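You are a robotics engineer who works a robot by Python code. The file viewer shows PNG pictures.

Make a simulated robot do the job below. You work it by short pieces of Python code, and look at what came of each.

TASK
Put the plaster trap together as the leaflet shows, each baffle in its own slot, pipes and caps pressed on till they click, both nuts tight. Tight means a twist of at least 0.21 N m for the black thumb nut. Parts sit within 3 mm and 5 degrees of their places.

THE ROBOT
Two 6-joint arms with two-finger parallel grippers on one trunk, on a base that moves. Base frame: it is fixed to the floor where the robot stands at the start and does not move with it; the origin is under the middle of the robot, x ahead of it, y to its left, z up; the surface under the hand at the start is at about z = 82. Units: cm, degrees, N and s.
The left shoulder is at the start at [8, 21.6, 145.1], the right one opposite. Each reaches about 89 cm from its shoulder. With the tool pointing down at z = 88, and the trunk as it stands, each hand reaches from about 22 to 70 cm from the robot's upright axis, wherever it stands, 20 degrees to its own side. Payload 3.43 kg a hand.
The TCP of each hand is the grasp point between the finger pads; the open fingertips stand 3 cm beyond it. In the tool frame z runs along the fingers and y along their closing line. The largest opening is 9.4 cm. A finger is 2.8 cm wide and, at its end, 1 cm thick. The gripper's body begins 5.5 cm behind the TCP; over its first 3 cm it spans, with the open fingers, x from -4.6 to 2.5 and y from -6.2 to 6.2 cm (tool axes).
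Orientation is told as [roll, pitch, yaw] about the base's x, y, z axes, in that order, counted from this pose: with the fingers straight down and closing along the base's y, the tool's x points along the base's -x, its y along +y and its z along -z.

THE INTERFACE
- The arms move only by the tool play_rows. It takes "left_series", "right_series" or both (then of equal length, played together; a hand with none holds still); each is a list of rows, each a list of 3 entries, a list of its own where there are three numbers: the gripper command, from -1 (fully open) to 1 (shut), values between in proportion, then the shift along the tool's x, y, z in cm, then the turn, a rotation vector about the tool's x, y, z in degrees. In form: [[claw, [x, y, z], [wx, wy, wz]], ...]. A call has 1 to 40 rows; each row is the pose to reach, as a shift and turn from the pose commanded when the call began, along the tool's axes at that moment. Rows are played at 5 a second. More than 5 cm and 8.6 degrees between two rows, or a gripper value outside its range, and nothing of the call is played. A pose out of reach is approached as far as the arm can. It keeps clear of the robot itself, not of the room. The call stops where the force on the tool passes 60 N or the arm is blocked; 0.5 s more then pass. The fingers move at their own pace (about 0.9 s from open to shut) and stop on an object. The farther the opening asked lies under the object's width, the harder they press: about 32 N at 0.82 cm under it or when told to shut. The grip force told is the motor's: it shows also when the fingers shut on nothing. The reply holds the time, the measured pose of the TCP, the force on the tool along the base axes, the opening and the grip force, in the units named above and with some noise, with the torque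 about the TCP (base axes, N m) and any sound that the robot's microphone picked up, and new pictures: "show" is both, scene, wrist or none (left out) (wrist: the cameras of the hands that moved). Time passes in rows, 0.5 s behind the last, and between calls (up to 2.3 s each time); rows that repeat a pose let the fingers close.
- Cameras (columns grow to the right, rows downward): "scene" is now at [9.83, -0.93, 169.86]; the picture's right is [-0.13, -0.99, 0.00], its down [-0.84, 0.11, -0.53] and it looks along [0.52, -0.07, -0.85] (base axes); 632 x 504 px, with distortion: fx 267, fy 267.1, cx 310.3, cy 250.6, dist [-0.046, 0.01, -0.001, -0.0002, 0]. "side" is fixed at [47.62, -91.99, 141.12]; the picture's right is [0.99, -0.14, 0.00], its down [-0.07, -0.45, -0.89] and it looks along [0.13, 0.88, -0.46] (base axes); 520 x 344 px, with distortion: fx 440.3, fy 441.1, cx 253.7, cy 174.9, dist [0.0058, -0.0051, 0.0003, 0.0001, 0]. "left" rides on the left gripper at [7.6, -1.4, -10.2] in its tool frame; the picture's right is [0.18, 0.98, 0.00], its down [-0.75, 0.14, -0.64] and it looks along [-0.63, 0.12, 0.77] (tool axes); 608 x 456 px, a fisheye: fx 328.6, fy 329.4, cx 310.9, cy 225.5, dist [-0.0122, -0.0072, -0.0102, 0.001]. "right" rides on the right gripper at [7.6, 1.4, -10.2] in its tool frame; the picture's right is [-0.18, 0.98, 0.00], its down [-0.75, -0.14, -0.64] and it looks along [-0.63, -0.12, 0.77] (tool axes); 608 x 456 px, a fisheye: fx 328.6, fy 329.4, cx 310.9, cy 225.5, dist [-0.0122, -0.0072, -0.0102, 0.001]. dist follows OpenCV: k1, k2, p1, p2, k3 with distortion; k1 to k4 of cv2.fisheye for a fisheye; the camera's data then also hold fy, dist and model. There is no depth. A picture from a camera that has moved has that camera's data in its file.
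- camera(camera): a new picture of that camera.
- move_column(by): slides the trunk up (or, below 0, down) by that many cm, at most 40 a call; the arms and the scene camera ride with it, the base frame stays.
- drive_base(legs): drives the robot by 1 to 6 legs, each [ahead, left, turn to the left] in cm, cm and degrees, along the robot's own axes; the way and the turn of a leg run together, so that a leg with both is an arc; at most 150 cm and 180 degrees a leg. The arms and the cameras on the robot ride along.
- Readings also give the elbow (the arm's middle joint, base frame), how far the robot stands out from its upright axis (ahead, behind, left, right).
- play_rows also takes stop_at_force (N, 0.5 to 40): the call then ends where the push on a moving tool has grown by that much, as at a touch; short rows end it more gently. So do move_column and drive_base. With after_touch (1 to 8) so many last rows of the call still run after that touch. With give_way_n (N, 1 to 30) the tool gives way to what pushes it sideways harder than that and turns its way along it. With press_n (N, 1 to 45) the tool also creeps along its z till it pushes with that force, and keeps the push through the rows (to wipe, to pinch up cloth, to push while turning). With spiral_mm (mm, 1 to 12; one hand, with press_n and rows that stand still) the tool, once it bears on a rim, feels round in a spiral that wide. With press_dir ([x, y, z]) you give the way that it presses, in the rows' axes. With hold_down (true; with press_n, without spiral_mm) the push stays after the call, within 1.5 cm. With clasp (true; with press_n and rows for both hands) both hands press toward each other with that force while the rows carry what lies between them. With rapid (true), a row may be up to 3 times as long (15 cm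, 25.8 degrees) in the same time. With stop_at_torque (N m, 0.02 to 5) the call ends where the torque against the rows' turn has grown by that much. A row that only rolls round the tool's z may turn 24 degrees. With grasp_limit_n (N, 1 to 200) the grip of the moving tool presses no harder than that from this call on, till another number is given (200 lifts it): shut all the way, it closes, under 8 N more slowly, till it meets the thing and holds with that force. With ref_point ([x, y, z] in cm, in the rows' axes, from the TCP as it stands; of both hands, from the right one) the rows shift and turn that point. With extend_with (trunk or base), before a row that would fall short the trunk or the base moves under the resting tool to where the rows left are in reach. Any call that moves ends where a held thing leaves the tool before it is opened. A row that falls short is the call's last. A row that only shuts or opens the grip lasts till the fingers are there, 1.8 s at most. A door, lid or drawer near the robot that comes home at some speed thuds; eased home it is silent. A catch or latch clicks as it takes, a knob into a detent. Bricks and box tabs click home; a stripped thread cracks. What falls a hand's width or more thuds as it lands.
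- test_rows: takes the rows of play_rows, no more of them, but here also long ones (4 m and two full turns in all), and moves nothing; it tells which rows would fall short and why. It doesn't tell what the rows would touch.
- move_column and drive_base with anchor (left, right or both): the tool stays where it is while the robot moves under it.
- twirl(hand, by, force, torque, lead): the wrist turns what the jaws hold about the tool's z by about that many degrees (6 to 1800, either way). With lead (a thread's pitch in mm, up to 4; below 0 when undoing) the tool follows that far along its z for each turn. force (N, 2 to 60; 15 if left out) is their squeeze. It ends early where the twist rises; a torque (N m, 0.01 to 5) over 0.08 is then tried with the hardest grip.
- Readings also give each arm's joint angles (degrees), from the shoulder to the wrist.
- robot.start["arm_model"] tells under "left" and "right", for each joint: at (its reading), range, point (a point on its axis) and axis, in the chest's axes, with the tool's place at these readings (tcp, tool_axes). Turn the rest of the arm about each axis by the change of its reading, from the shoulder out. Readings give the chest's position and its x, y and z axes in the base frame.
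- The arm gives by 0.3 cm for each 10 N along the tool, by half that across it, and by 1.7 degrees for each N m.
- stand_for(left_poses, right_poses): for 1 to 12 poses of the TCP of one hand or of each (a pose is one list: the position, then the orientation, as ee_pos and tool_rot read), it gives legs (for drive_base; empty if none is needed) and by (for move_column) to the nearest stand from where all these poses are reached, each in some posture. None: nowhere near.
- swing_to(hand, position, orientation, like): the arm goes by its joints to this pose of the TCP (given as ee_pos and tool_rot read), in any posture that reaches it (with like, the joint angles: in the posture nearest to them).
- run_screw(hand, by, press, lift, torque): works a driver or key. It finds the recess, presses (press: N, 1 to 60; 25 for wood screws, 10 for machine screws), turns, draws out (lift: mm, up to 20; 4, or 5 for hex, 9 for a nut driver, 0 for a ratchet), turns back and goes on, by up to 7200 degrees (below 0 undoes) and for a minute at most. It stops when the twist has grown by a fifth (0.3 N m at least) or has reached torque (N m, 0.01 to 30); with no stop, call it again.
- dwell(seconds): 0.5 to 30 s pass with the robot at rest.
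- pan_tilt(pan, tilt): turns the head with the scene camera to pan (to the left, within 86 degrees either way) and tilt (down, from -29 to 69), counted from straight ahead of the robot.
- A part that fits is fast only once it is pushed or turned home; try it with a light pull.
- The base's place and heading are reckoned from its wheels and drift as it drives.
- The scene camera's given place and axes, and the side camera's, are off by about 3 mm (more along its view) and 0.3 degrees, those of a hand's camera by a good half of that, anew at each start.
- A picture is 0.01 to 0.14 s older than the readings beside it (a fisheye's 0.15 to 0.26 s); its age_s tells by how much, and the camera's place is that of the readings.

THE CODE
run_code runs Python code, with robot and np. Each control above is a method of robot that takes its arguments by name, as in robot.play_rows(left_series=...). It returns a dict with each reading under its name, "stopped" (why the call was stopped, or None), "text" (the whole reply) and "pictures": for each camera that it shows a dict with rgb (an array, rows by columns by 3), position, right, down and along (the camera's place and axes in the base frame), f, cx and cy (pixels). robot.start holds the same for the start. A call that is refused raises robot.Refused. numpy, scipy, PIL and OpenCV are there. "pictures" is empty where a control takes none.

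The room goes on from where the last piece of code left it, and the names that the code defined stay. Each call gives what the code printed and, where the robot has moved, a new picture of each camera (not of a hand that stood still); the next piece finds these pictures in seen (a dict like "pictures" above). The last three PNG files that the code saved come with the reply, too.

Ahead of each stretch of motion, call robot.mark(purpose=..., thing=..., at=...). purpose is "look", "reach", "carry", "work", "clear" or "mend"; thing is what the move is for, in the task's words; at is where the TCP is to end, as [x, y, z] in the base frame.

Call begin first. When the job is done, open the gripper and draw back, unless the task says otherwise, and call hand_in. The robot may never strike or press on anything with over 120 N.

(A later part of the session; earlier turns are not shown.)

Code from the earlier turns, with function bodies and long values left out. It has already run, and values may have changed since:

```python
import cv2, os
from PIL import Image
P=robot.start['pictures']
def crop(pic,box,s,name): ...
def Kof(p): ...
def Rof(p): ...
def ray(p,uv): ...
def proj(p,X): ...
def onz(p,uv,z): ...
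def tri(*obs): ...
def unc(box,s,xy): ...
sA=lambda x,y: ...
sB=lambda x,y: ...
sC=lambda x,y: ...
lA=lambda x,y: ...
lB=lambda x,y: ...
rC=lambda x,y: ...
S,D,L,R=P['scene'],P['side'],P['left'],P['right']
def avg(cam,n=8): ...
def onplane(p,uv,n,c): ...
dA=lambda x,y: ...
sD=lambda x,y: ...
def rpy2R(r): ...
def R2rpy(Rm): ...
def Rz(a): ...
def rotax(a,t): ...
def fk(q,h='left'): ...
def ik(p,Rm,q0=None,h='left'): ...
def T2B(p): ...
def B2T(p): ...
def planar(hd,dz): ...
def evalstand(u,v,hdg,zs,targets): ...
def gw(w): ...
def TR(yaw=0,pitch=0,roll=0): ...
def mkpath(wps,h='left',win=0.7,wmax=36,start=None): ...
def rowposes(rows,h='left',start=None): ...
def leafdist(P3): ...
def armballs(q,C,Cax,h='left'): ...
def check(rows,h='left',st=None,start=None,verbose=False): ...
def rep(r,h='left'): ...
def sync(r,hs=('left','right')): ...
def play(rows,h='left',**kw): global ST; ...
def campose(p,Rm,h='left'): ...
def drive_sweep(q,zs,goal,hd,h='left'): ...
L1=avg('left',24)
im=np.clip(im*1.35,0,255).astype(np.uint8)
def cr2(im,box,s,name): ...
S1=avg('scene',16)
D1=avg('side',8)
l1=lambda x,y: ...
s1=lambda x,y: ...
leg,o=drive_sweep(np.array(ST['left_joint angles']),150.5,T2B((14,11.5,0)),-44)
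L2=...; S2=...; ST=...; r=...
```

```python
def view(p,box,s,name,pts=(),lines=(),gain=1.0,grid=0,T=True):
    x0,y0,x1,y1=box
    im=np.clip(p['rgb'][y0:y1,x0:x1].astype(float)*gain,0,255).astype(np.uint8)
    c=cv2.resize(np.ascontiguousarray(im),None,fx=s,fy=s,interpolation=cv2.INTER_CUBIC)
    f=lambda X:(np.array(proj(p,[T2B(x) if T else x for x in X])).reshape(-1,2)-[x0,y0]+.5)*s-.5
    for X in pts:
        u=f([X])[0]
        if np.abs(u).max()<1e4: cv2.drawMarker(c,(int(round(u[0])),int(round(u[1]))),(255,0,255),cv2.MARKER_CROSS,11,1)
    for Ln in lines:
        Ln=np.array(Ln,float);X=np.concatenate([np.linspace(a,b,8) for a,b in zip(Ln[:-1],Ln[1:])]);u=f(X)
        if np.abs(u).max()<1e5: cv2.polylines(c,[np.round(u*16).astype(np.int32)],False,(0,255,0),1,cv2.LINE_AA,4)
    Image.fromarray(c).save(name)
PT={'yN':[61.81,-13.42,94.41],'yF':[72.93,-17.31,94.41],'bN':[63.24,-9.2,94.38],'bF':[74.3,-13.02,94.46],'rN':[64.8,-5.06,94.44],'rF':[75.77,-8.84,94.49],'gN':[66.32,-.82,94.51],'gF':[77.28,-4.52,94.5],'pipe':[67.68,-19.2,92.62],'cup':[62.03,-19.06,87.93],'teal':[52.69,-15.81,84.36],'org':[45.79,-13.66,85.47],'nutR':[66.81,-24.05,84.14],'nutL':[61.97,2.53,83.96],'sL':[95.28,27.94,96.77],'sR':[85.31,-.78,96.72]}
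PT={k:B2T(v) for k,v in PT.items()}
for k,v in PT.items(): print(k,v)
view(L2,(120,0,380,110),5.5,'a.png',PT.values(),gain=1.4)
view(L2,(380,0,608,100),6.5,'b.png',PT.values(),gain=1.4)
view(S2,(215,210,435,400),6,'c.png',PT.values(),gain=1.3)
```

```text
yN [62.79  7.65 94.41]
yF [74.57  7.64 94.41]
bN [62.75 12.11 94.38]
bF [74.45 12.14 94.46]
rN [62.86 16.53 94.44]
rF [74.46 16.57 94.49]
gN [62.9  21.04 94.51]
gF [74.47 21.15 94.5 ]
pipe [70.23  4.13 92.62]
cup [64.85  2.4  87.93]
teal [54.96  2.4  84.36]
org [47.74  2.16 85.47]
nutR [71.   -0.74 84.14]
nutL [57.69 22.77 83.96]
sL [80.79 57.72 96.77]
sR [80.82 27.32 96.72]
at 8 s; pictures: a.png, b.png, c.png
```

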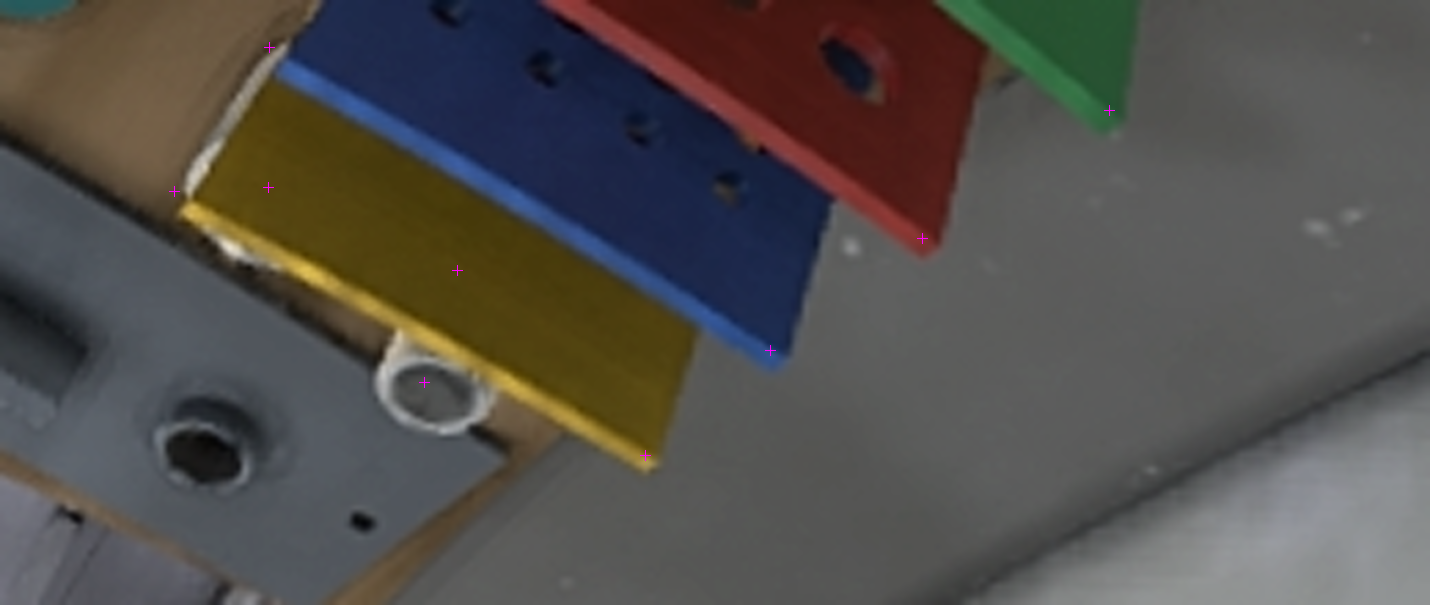

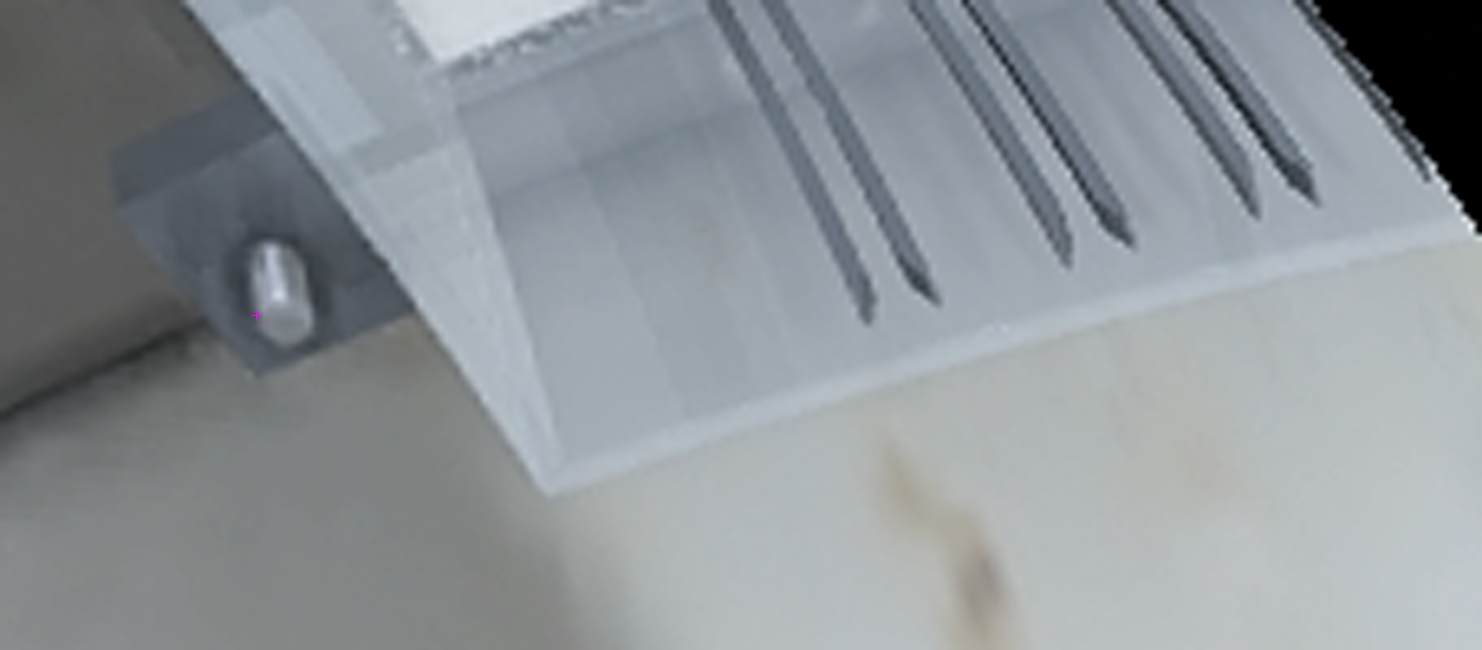

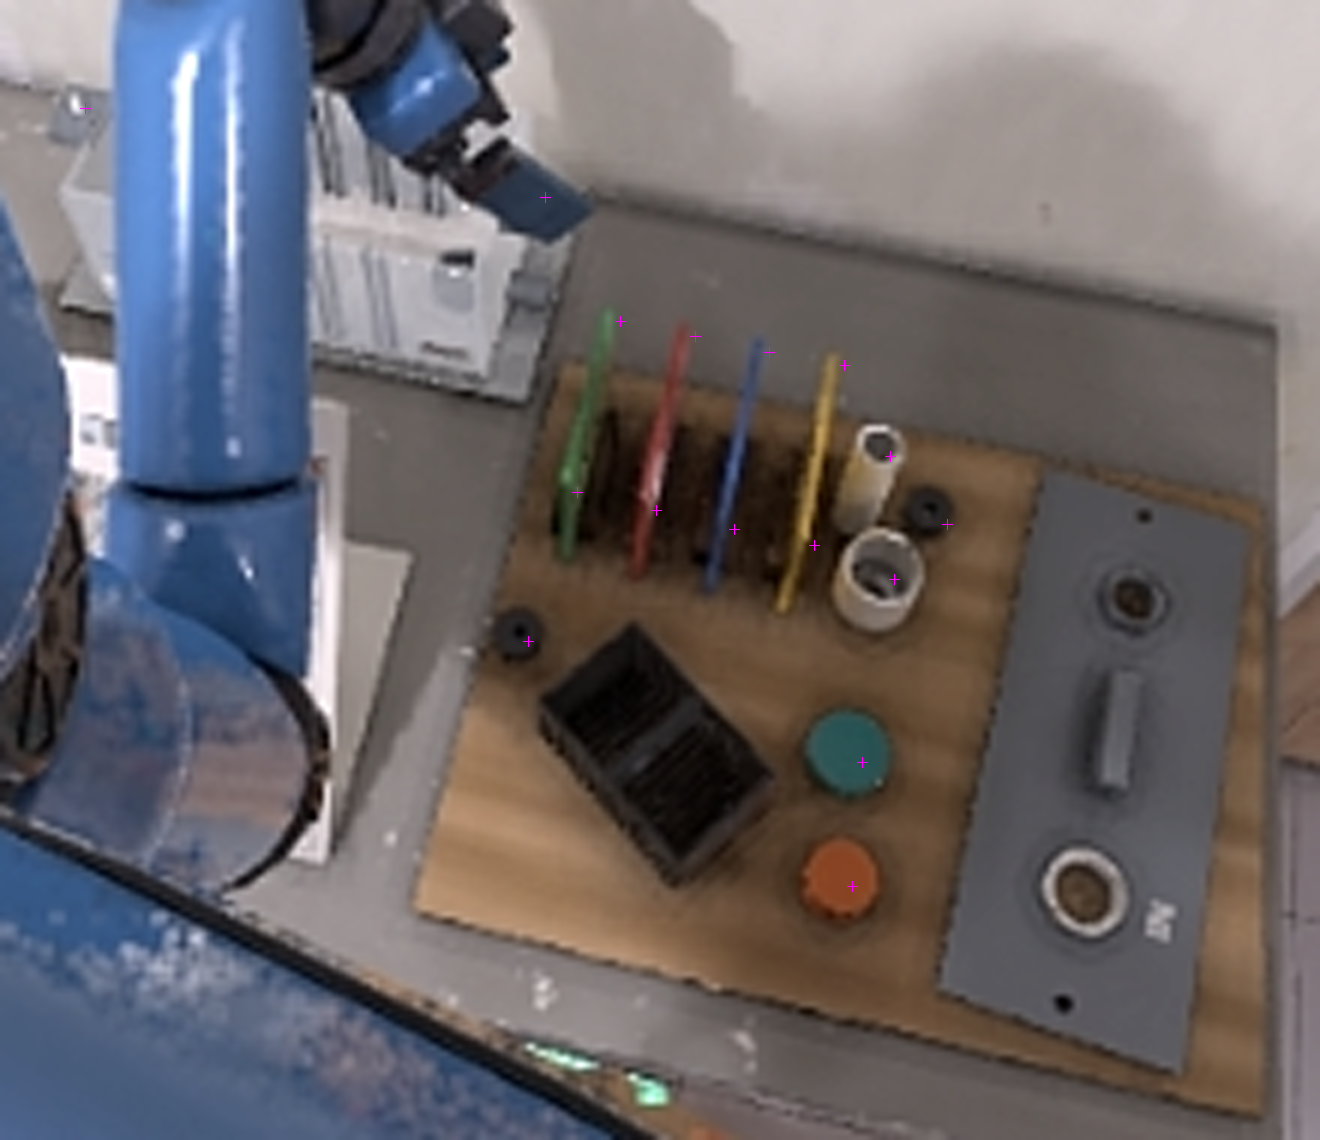

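```python
LU0,LUT,LU1,LZT,LV0=42.3,57.9,66,108.5,30.0
rows=mkpath([(T2B((75.5,28,106.5)),TR(0,-2),None,16)])
o=check(rows,verbose=True)
if o[:,7].min()>3 and o[:,4].min()>-114.9:
    r=play(rows)
    L3=avg('left',12)
    view(L3,(300,0,608,260),4.4,'a.png',PT.values(),gain=1.2)
    view(L3,(100,0,340,200),5,'b.png',PT.values(),gain=1.4)
```

```text
[[  36.82    7.29  123.51   31.55 -112.9   -48.14    0.      9.79   17.93]
 [  36.1     7.35  123.06   29.65 -112.61  -46.1     0.      9.67   17.81]
 [  34.53    7.61  121.85   25.59 -112.11  -41.55    0.      9.36   17.52]
 [  32.73    8.14  120.04   21.04 -111.75  -36.1     0.      8.92   17.16]
 [  31.02    8.91  117.8    16.73 -111.62  -30.54    0.      8.41   16.76]
 [  29.44    9.93  115.12   12.74 -111.69  -24.9     0.      7.86   16.32]
 [  28.04   11.17  111.99    9.1  -111.92  -19.21    0.      7.28   15.64]
 [  26.82   12.62  108.41    5.85 -112.27  -13.49    0.      6.72   14.57]
 [  25.81   14.28  104.38    3.03 -112.68   -7.74    0.      6.21   13.48]
 [  25.11   15.85  100.57    0.95 -113.04   -2.79    0.      5.84   12.53]
 [  24.85   16.62   98.71    0.1  -113.19   -0.52    0.      5.71   12.1 ]
 [  24.82   16.71   98.49    0.01 -113.21   -0.26    0.      5.69   12.05]]
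12 rows; q min [  25.    7.   98.    0. -113.  -48.] max [  37.   17.  124.   32. -112.   -0.] ikerr 0.00 leaflet 5.7 wall 12.1
t 10.6 stopped: None | T [ 75.37  27.98 106.45] rot [ 0.3 -1.9 -0.4] F(T) [ 0.26 -0.76 -0.4 ] M [ 0.   -0.03  0.02] w 9.38 gf 0.1 chest z 150.44
   > left joints allow a turn about the tool's z of: [170.0, -170.0]
   meas-cmd [-0.13 -0.02 -0.05] [ 0.32 -0.01 -0.39]
at 11 s; pictures: scene, left, side, a.png, b.png
```

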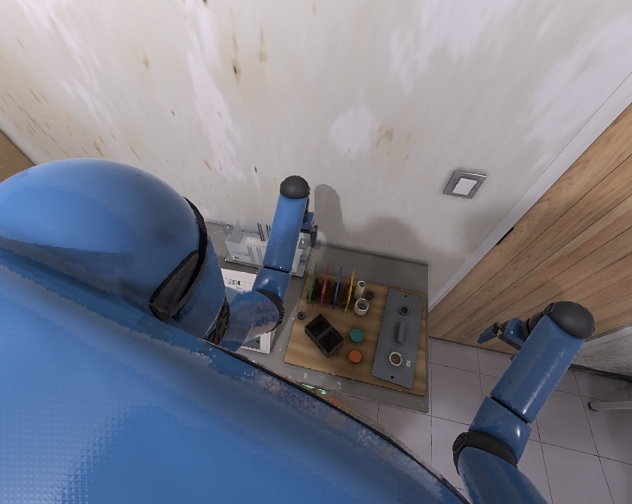

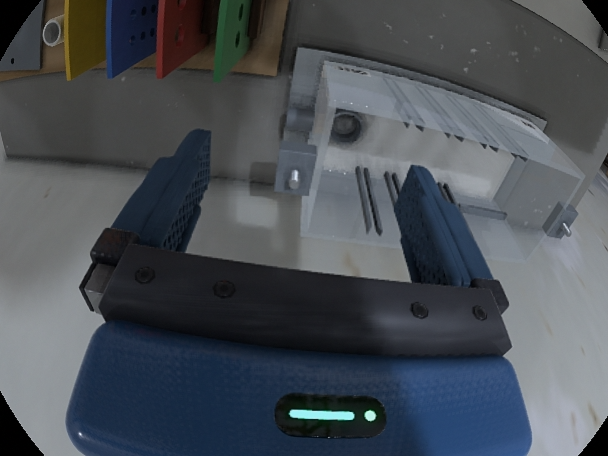

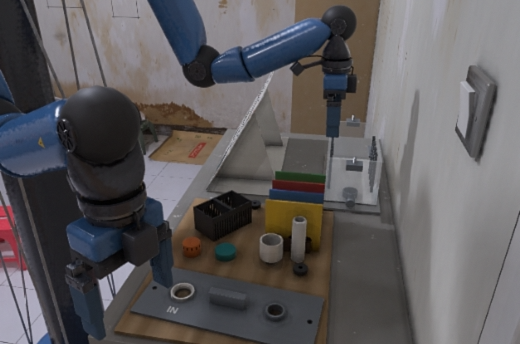

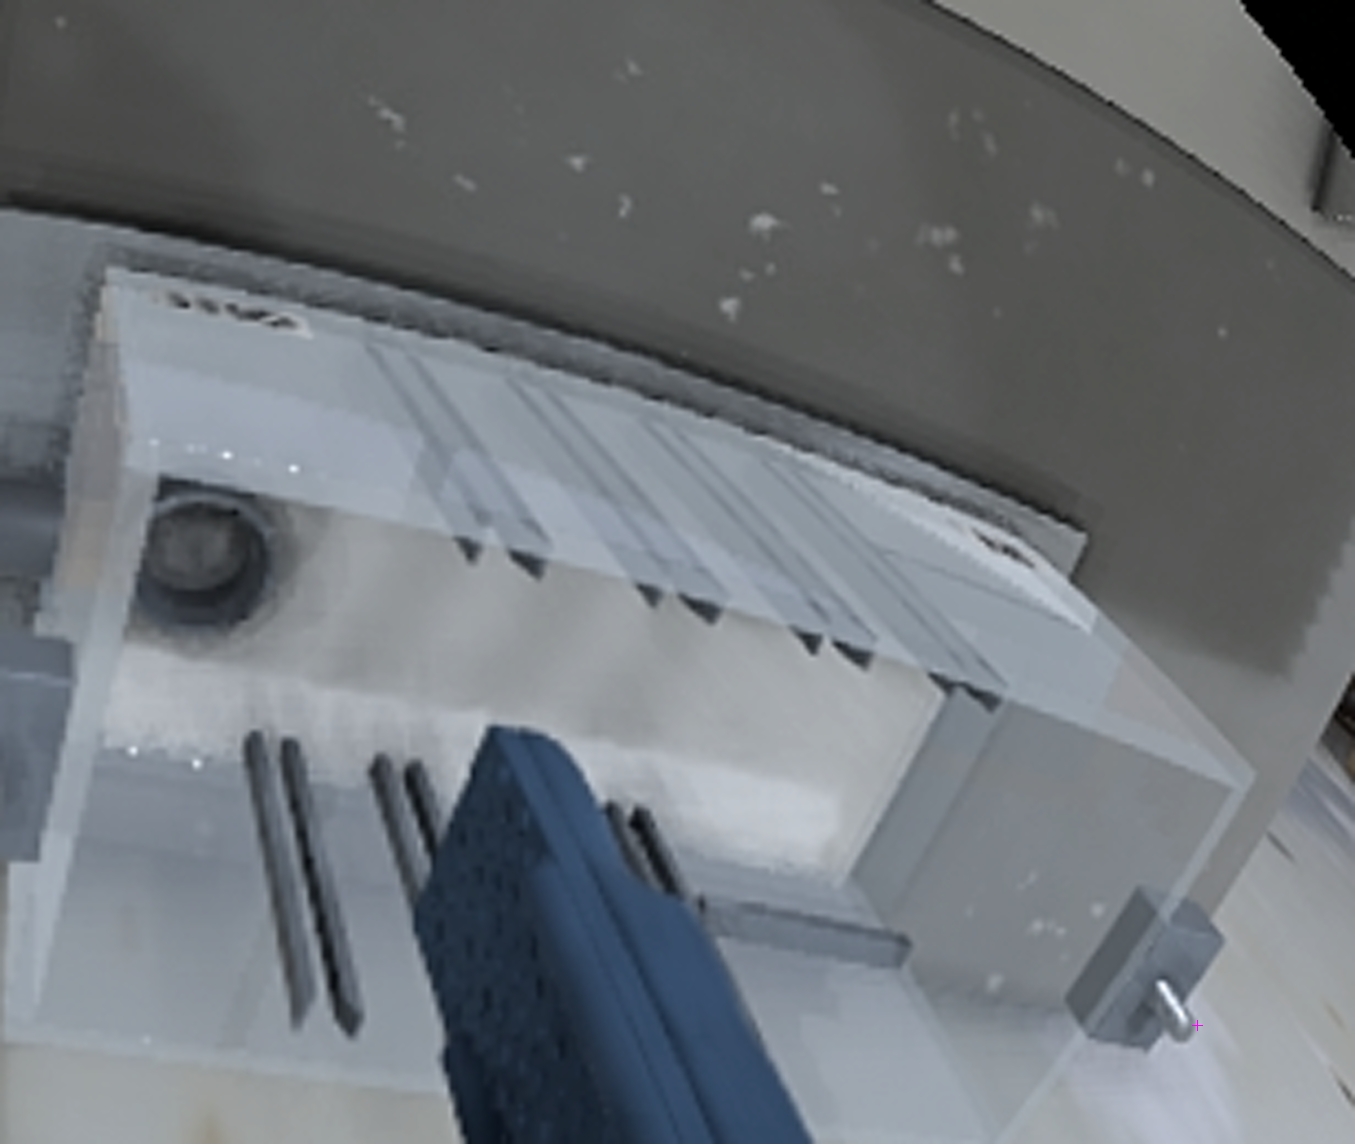

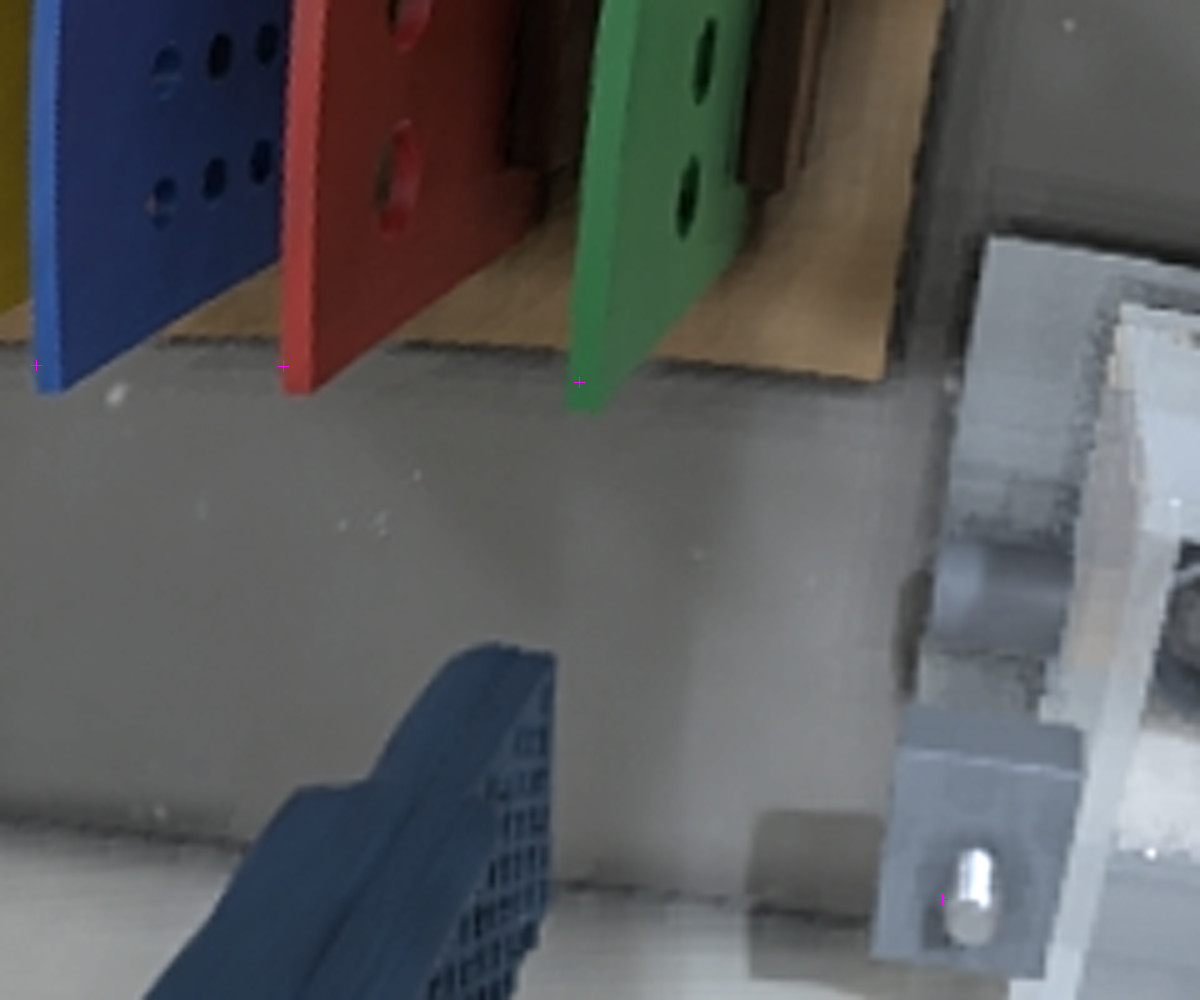

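```python
ps=[robot.camera(camera='left')['pictures']['left'] for i in range(4)]
for p in ps: print(p['position'].tolist(),p['along'].tolist(),p['right'].tolist())
a2=lambda x,y:unc((120,0),5.5,(x,y)); b2=lambda x,y:unc((380,0),6.5,(x,y))
a3=lambda x,y:unc((300,0),4.4,(x,y)); b3=lambda x,y:unc((100,0),5,(x,y))
for n,o in dict(bF=[(L2,a2(775,366)),(L3,b3(52,393))],rF=[(L2,a2(928,253)),(L3,b3(298,394))],gF=[(L2,a2(1113,130)),(L3,b3(585,411))],
   sR=[(L2,b2(287,320)),(L3,b3(970,922))],blk=[(L2,b2(258,378)),(L3,b3(872,958))],blk2=[(L2,b2(117,205)),(L3,b3(897,750))],
   rib4a=[(L2,b2(870,325)),(L3,a3(297,1030))],rib4b=[(L2,b2(940,306)),(L3,a3(354,1038))],corner=[(L2,b2(549,497)),(L3,a3(4,1040))]).items():
    X,e=tri(*o);print(n,B2T(X),e)
print(B2T(L2['position']),B2T(L3['position']))
view(L3,(280,90,420,250),8,'a.png',gain=1.2)
view(L3,(400,100,590,260),7,'b.png',gain=1.2)
```

```text
[72.44, 2.94, 116.52] [0.6597, -0.1039, -0.7443] [0.1539, 0.9881, -0.0015]
[72.44, 2.94, 116.52] [0.6597, -0.1039, -0.7443] [0.1539, 0.9881, -0.0015]
[72.44, 2.94, 116.52] [0.6597, -0.1039, -0.7443] [0.1539, 0.9881, -0.0015]
[72.44, 2.94, 116.52] [0.6597, -0.1039, -0.7443] [0.1539, 0.9881, -0.0015]
bF [74.27 13.26 95.91] [1.8, 2.3]
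rF [74.36 17.29 95.68] [1.5, 2.0]
gF [74.48 21.45 95.45] [1.1, 1.4]
sR [80.88 27.76 97.07] [0.3, 0.4]
blk [82.63 26.42 95.88] [0.4, 0.5]
blk2 [79.08 26.33 95.5 ] [0.9, 1.1]
rib4a [86.74 35.34 94.76] [0.2, 0.2]
rib4b [86.66 36.58 94.87] [0.3, 0.3]
corner [87.1  29.24 95.8 ] [0.1, 0.1]
[ 62.52  35.18 120.2 ] [ 67.44  26.6  116.52]
at 11 s; pictures: a.png, b.png
```

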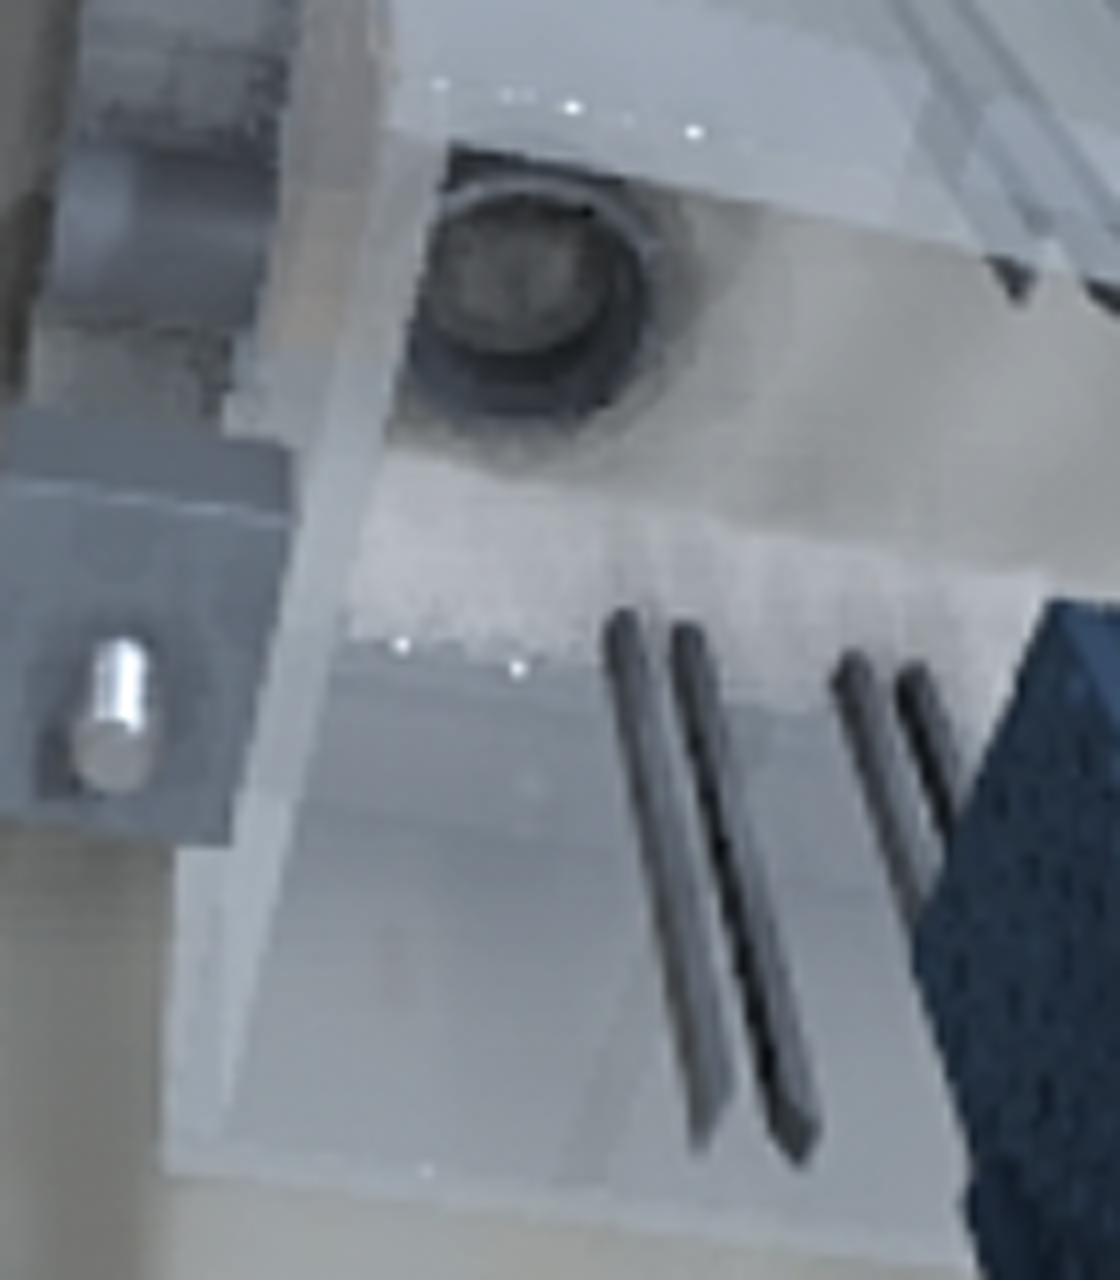

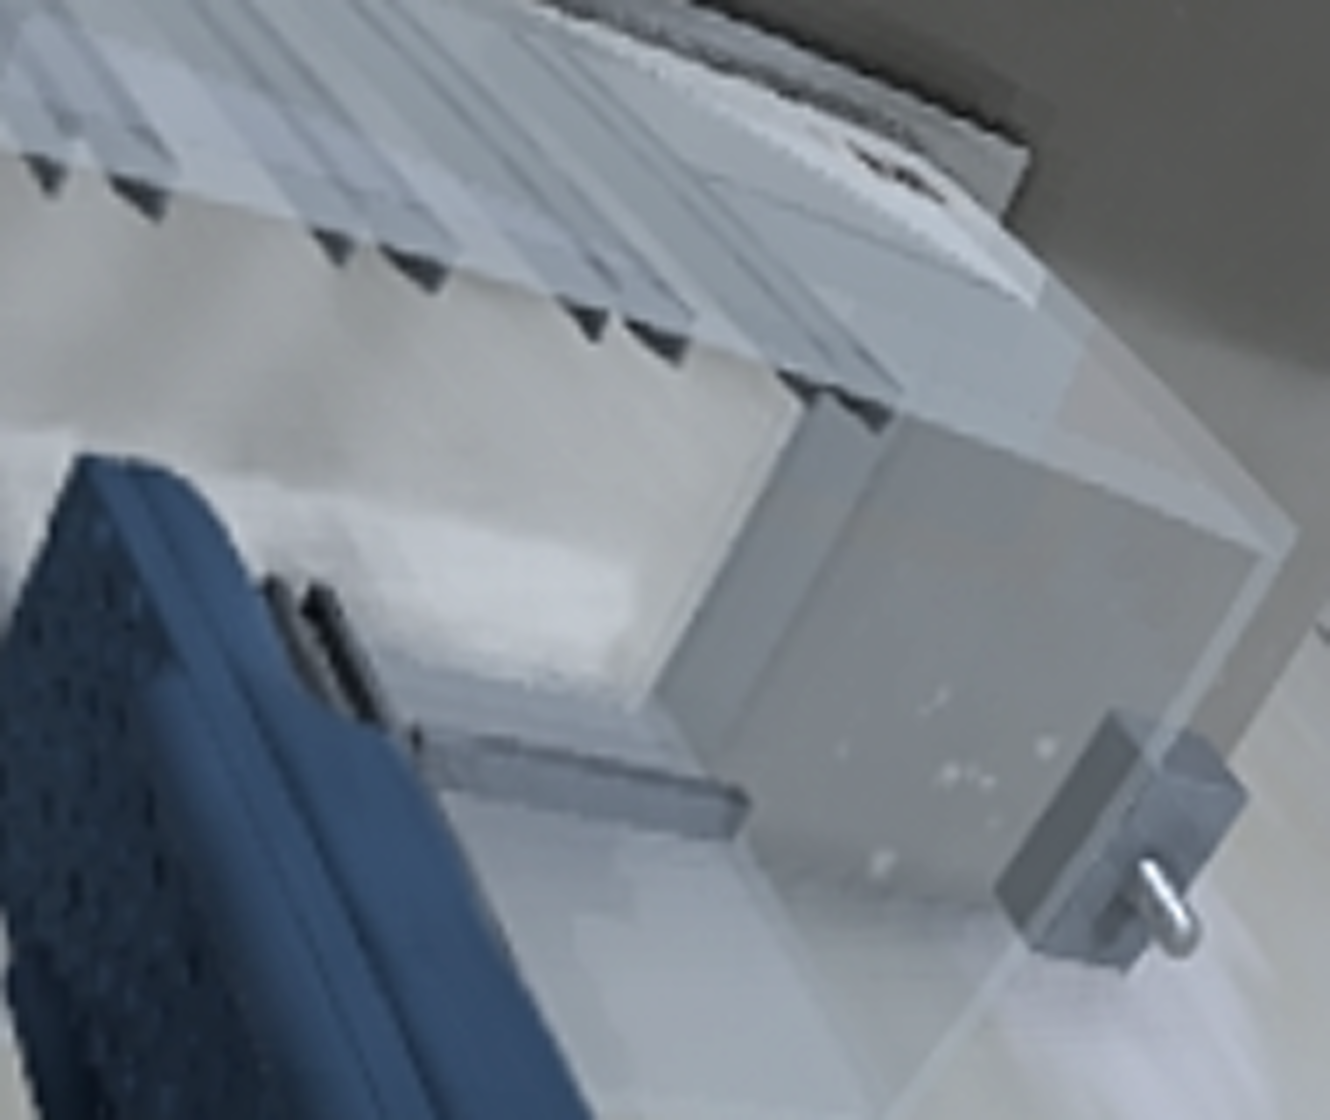

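```python
rows=mkpath([(T2B((68.9,16.8,100.5)),TR(0,0),gw(2.4),16)])
o=check(rows)
if o[:,7].min()>3 and o[:,4].min()>-114.9:
    r=play(rows)
    L4=avg('left',12)
    view(L4,(150,0,450,260),4.4,'a.png',PT.values(),gain=1.3)
    view(L4,(380,40,608,300),5,'b.png',PT.values(),gain=1.2)
```

```text
8 rows; q min [   9.    8.   99.   -0. -113.   -0.] max [  25.   17.  100.    0. -107.   16.] ikerr 0.00 leaflet 5.7 wall 12.1
t 12.5 stopped: None | T [ 68.85  16.75 100.52] rot [ 0.3 -0.1 -0.2] F(T) [-0.76  0.05  0.2 ] M [0.02 0.01 0.02] w 2.46 gf 0.0 chest z 150.44
   > left joints allow a turn about the tool's z of: [180.0, -150.0]
   meas-cmd [-0.05 -0.05  0.02] [ 0.25 -0.19 -0.2 ]
at 13 s; pictures: scene, left, side, a.png, b.png
```

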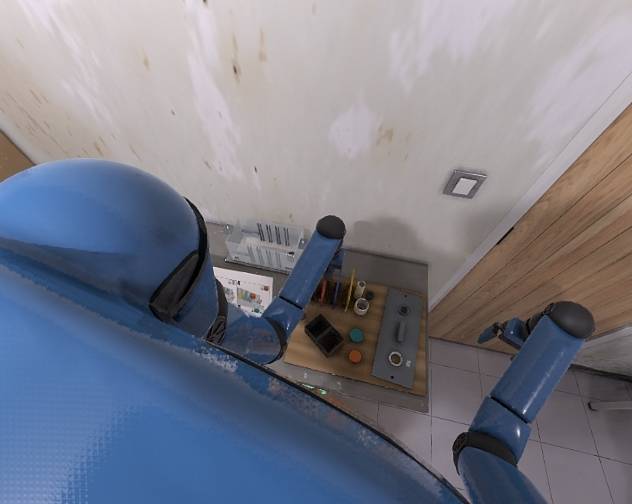

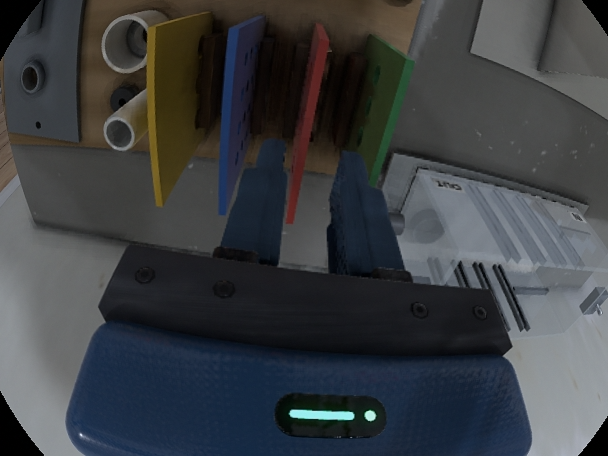

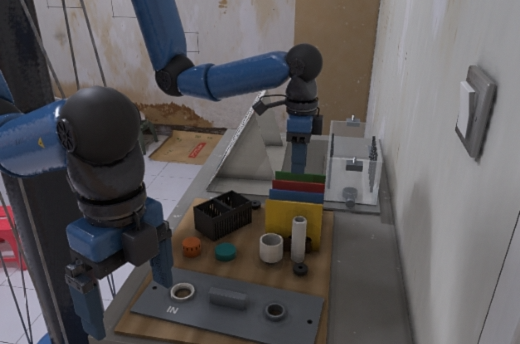

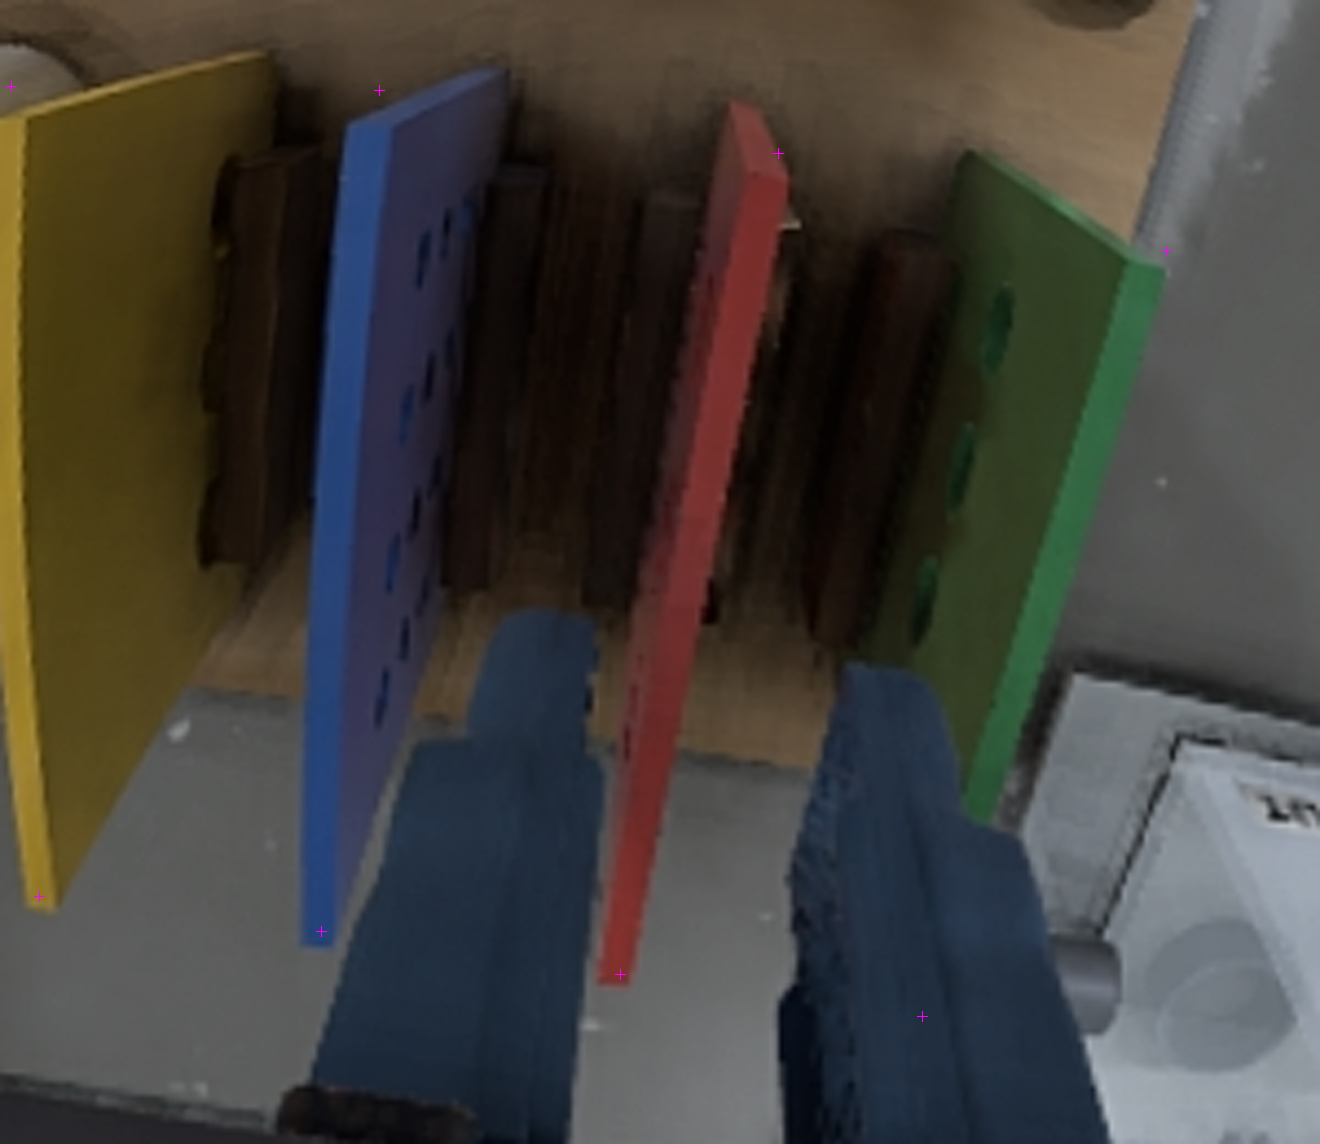

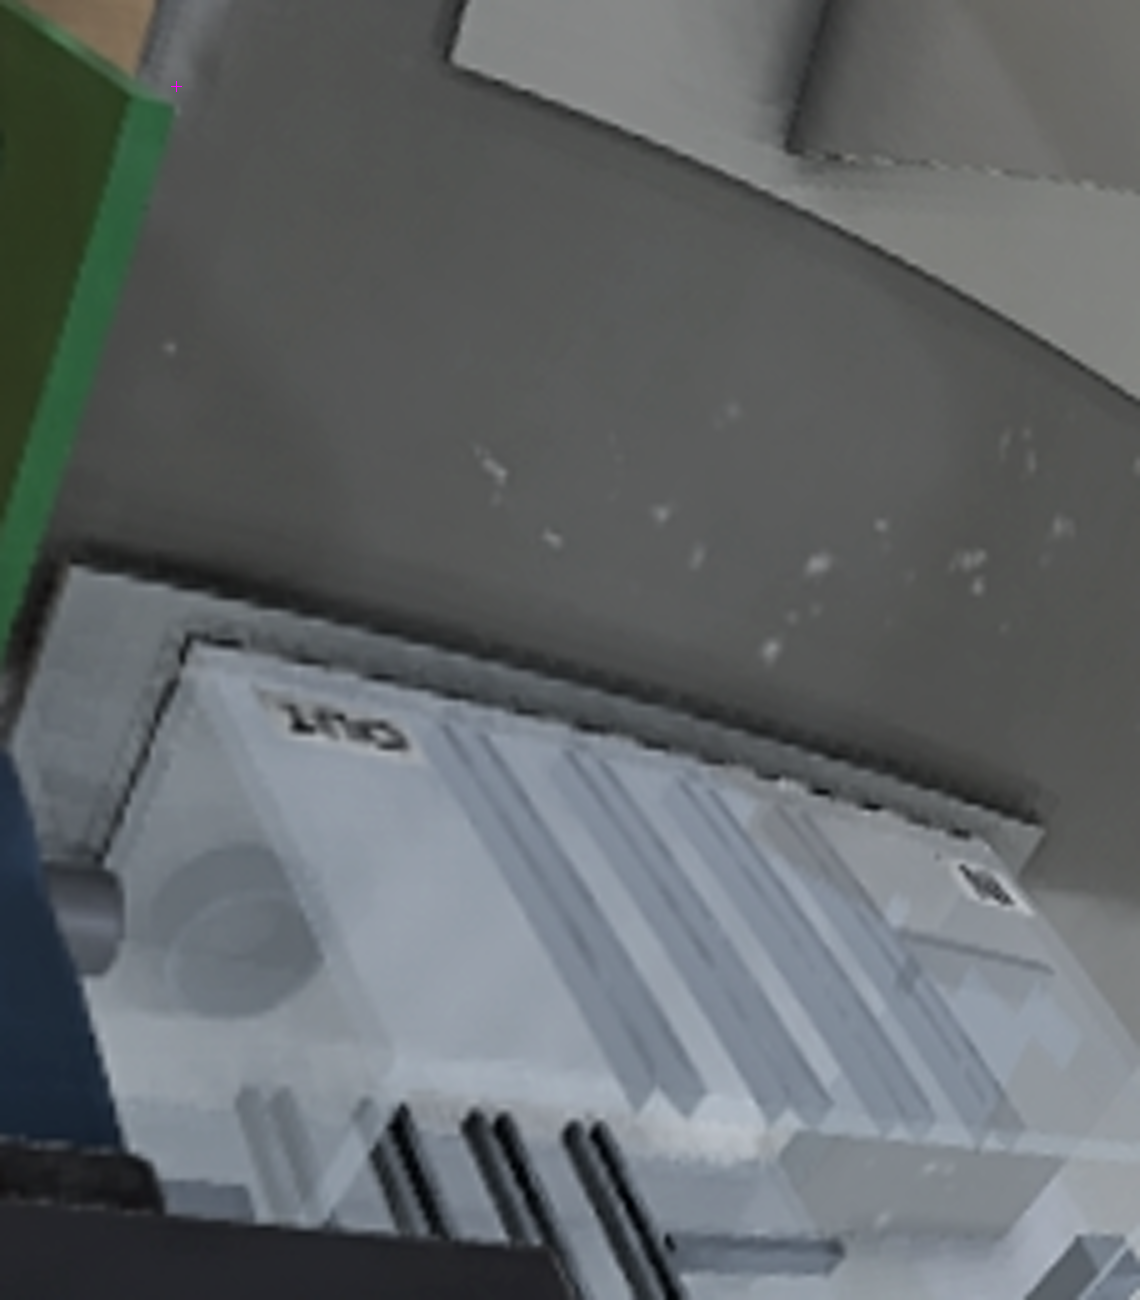

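```python
a4=lambda x,y:unc((150,0),4.4,(x,y)); b4=lambda x,y:unc((380,40),5,(x,y))
c3=lambda x,y:unc((280,90),8,(x,y)); d3=lambda x,y:unc((400,100),7,(x,y))
# nominal mount from the start readings
R00=rpy2R(robot.start['left_tool_rot']);p00=np.array(robot.start['left_ee_pos'])
MT=R00.T@(P['left']['position']-p00);MR=R00.T@Rof(P['left']);print(MT,MR.T.round(4))
view(L4,(470,240,608,345),9,'a.png',gain=1.2)
view(L4,(0,0,180,220),6,'b.png',gain=1.3)
view(L3,(0,0,130,100),8,'c.png',gain=1.3)
```

```text
[  7.67  -1.34 -10.24] [[ 0.19  0.98  0.  ]
 [-0.75  0.14 -0.64]
 [-0.63  0.12  0.77]]
at 13 s; pictures: a.png, b.png, c.png
```

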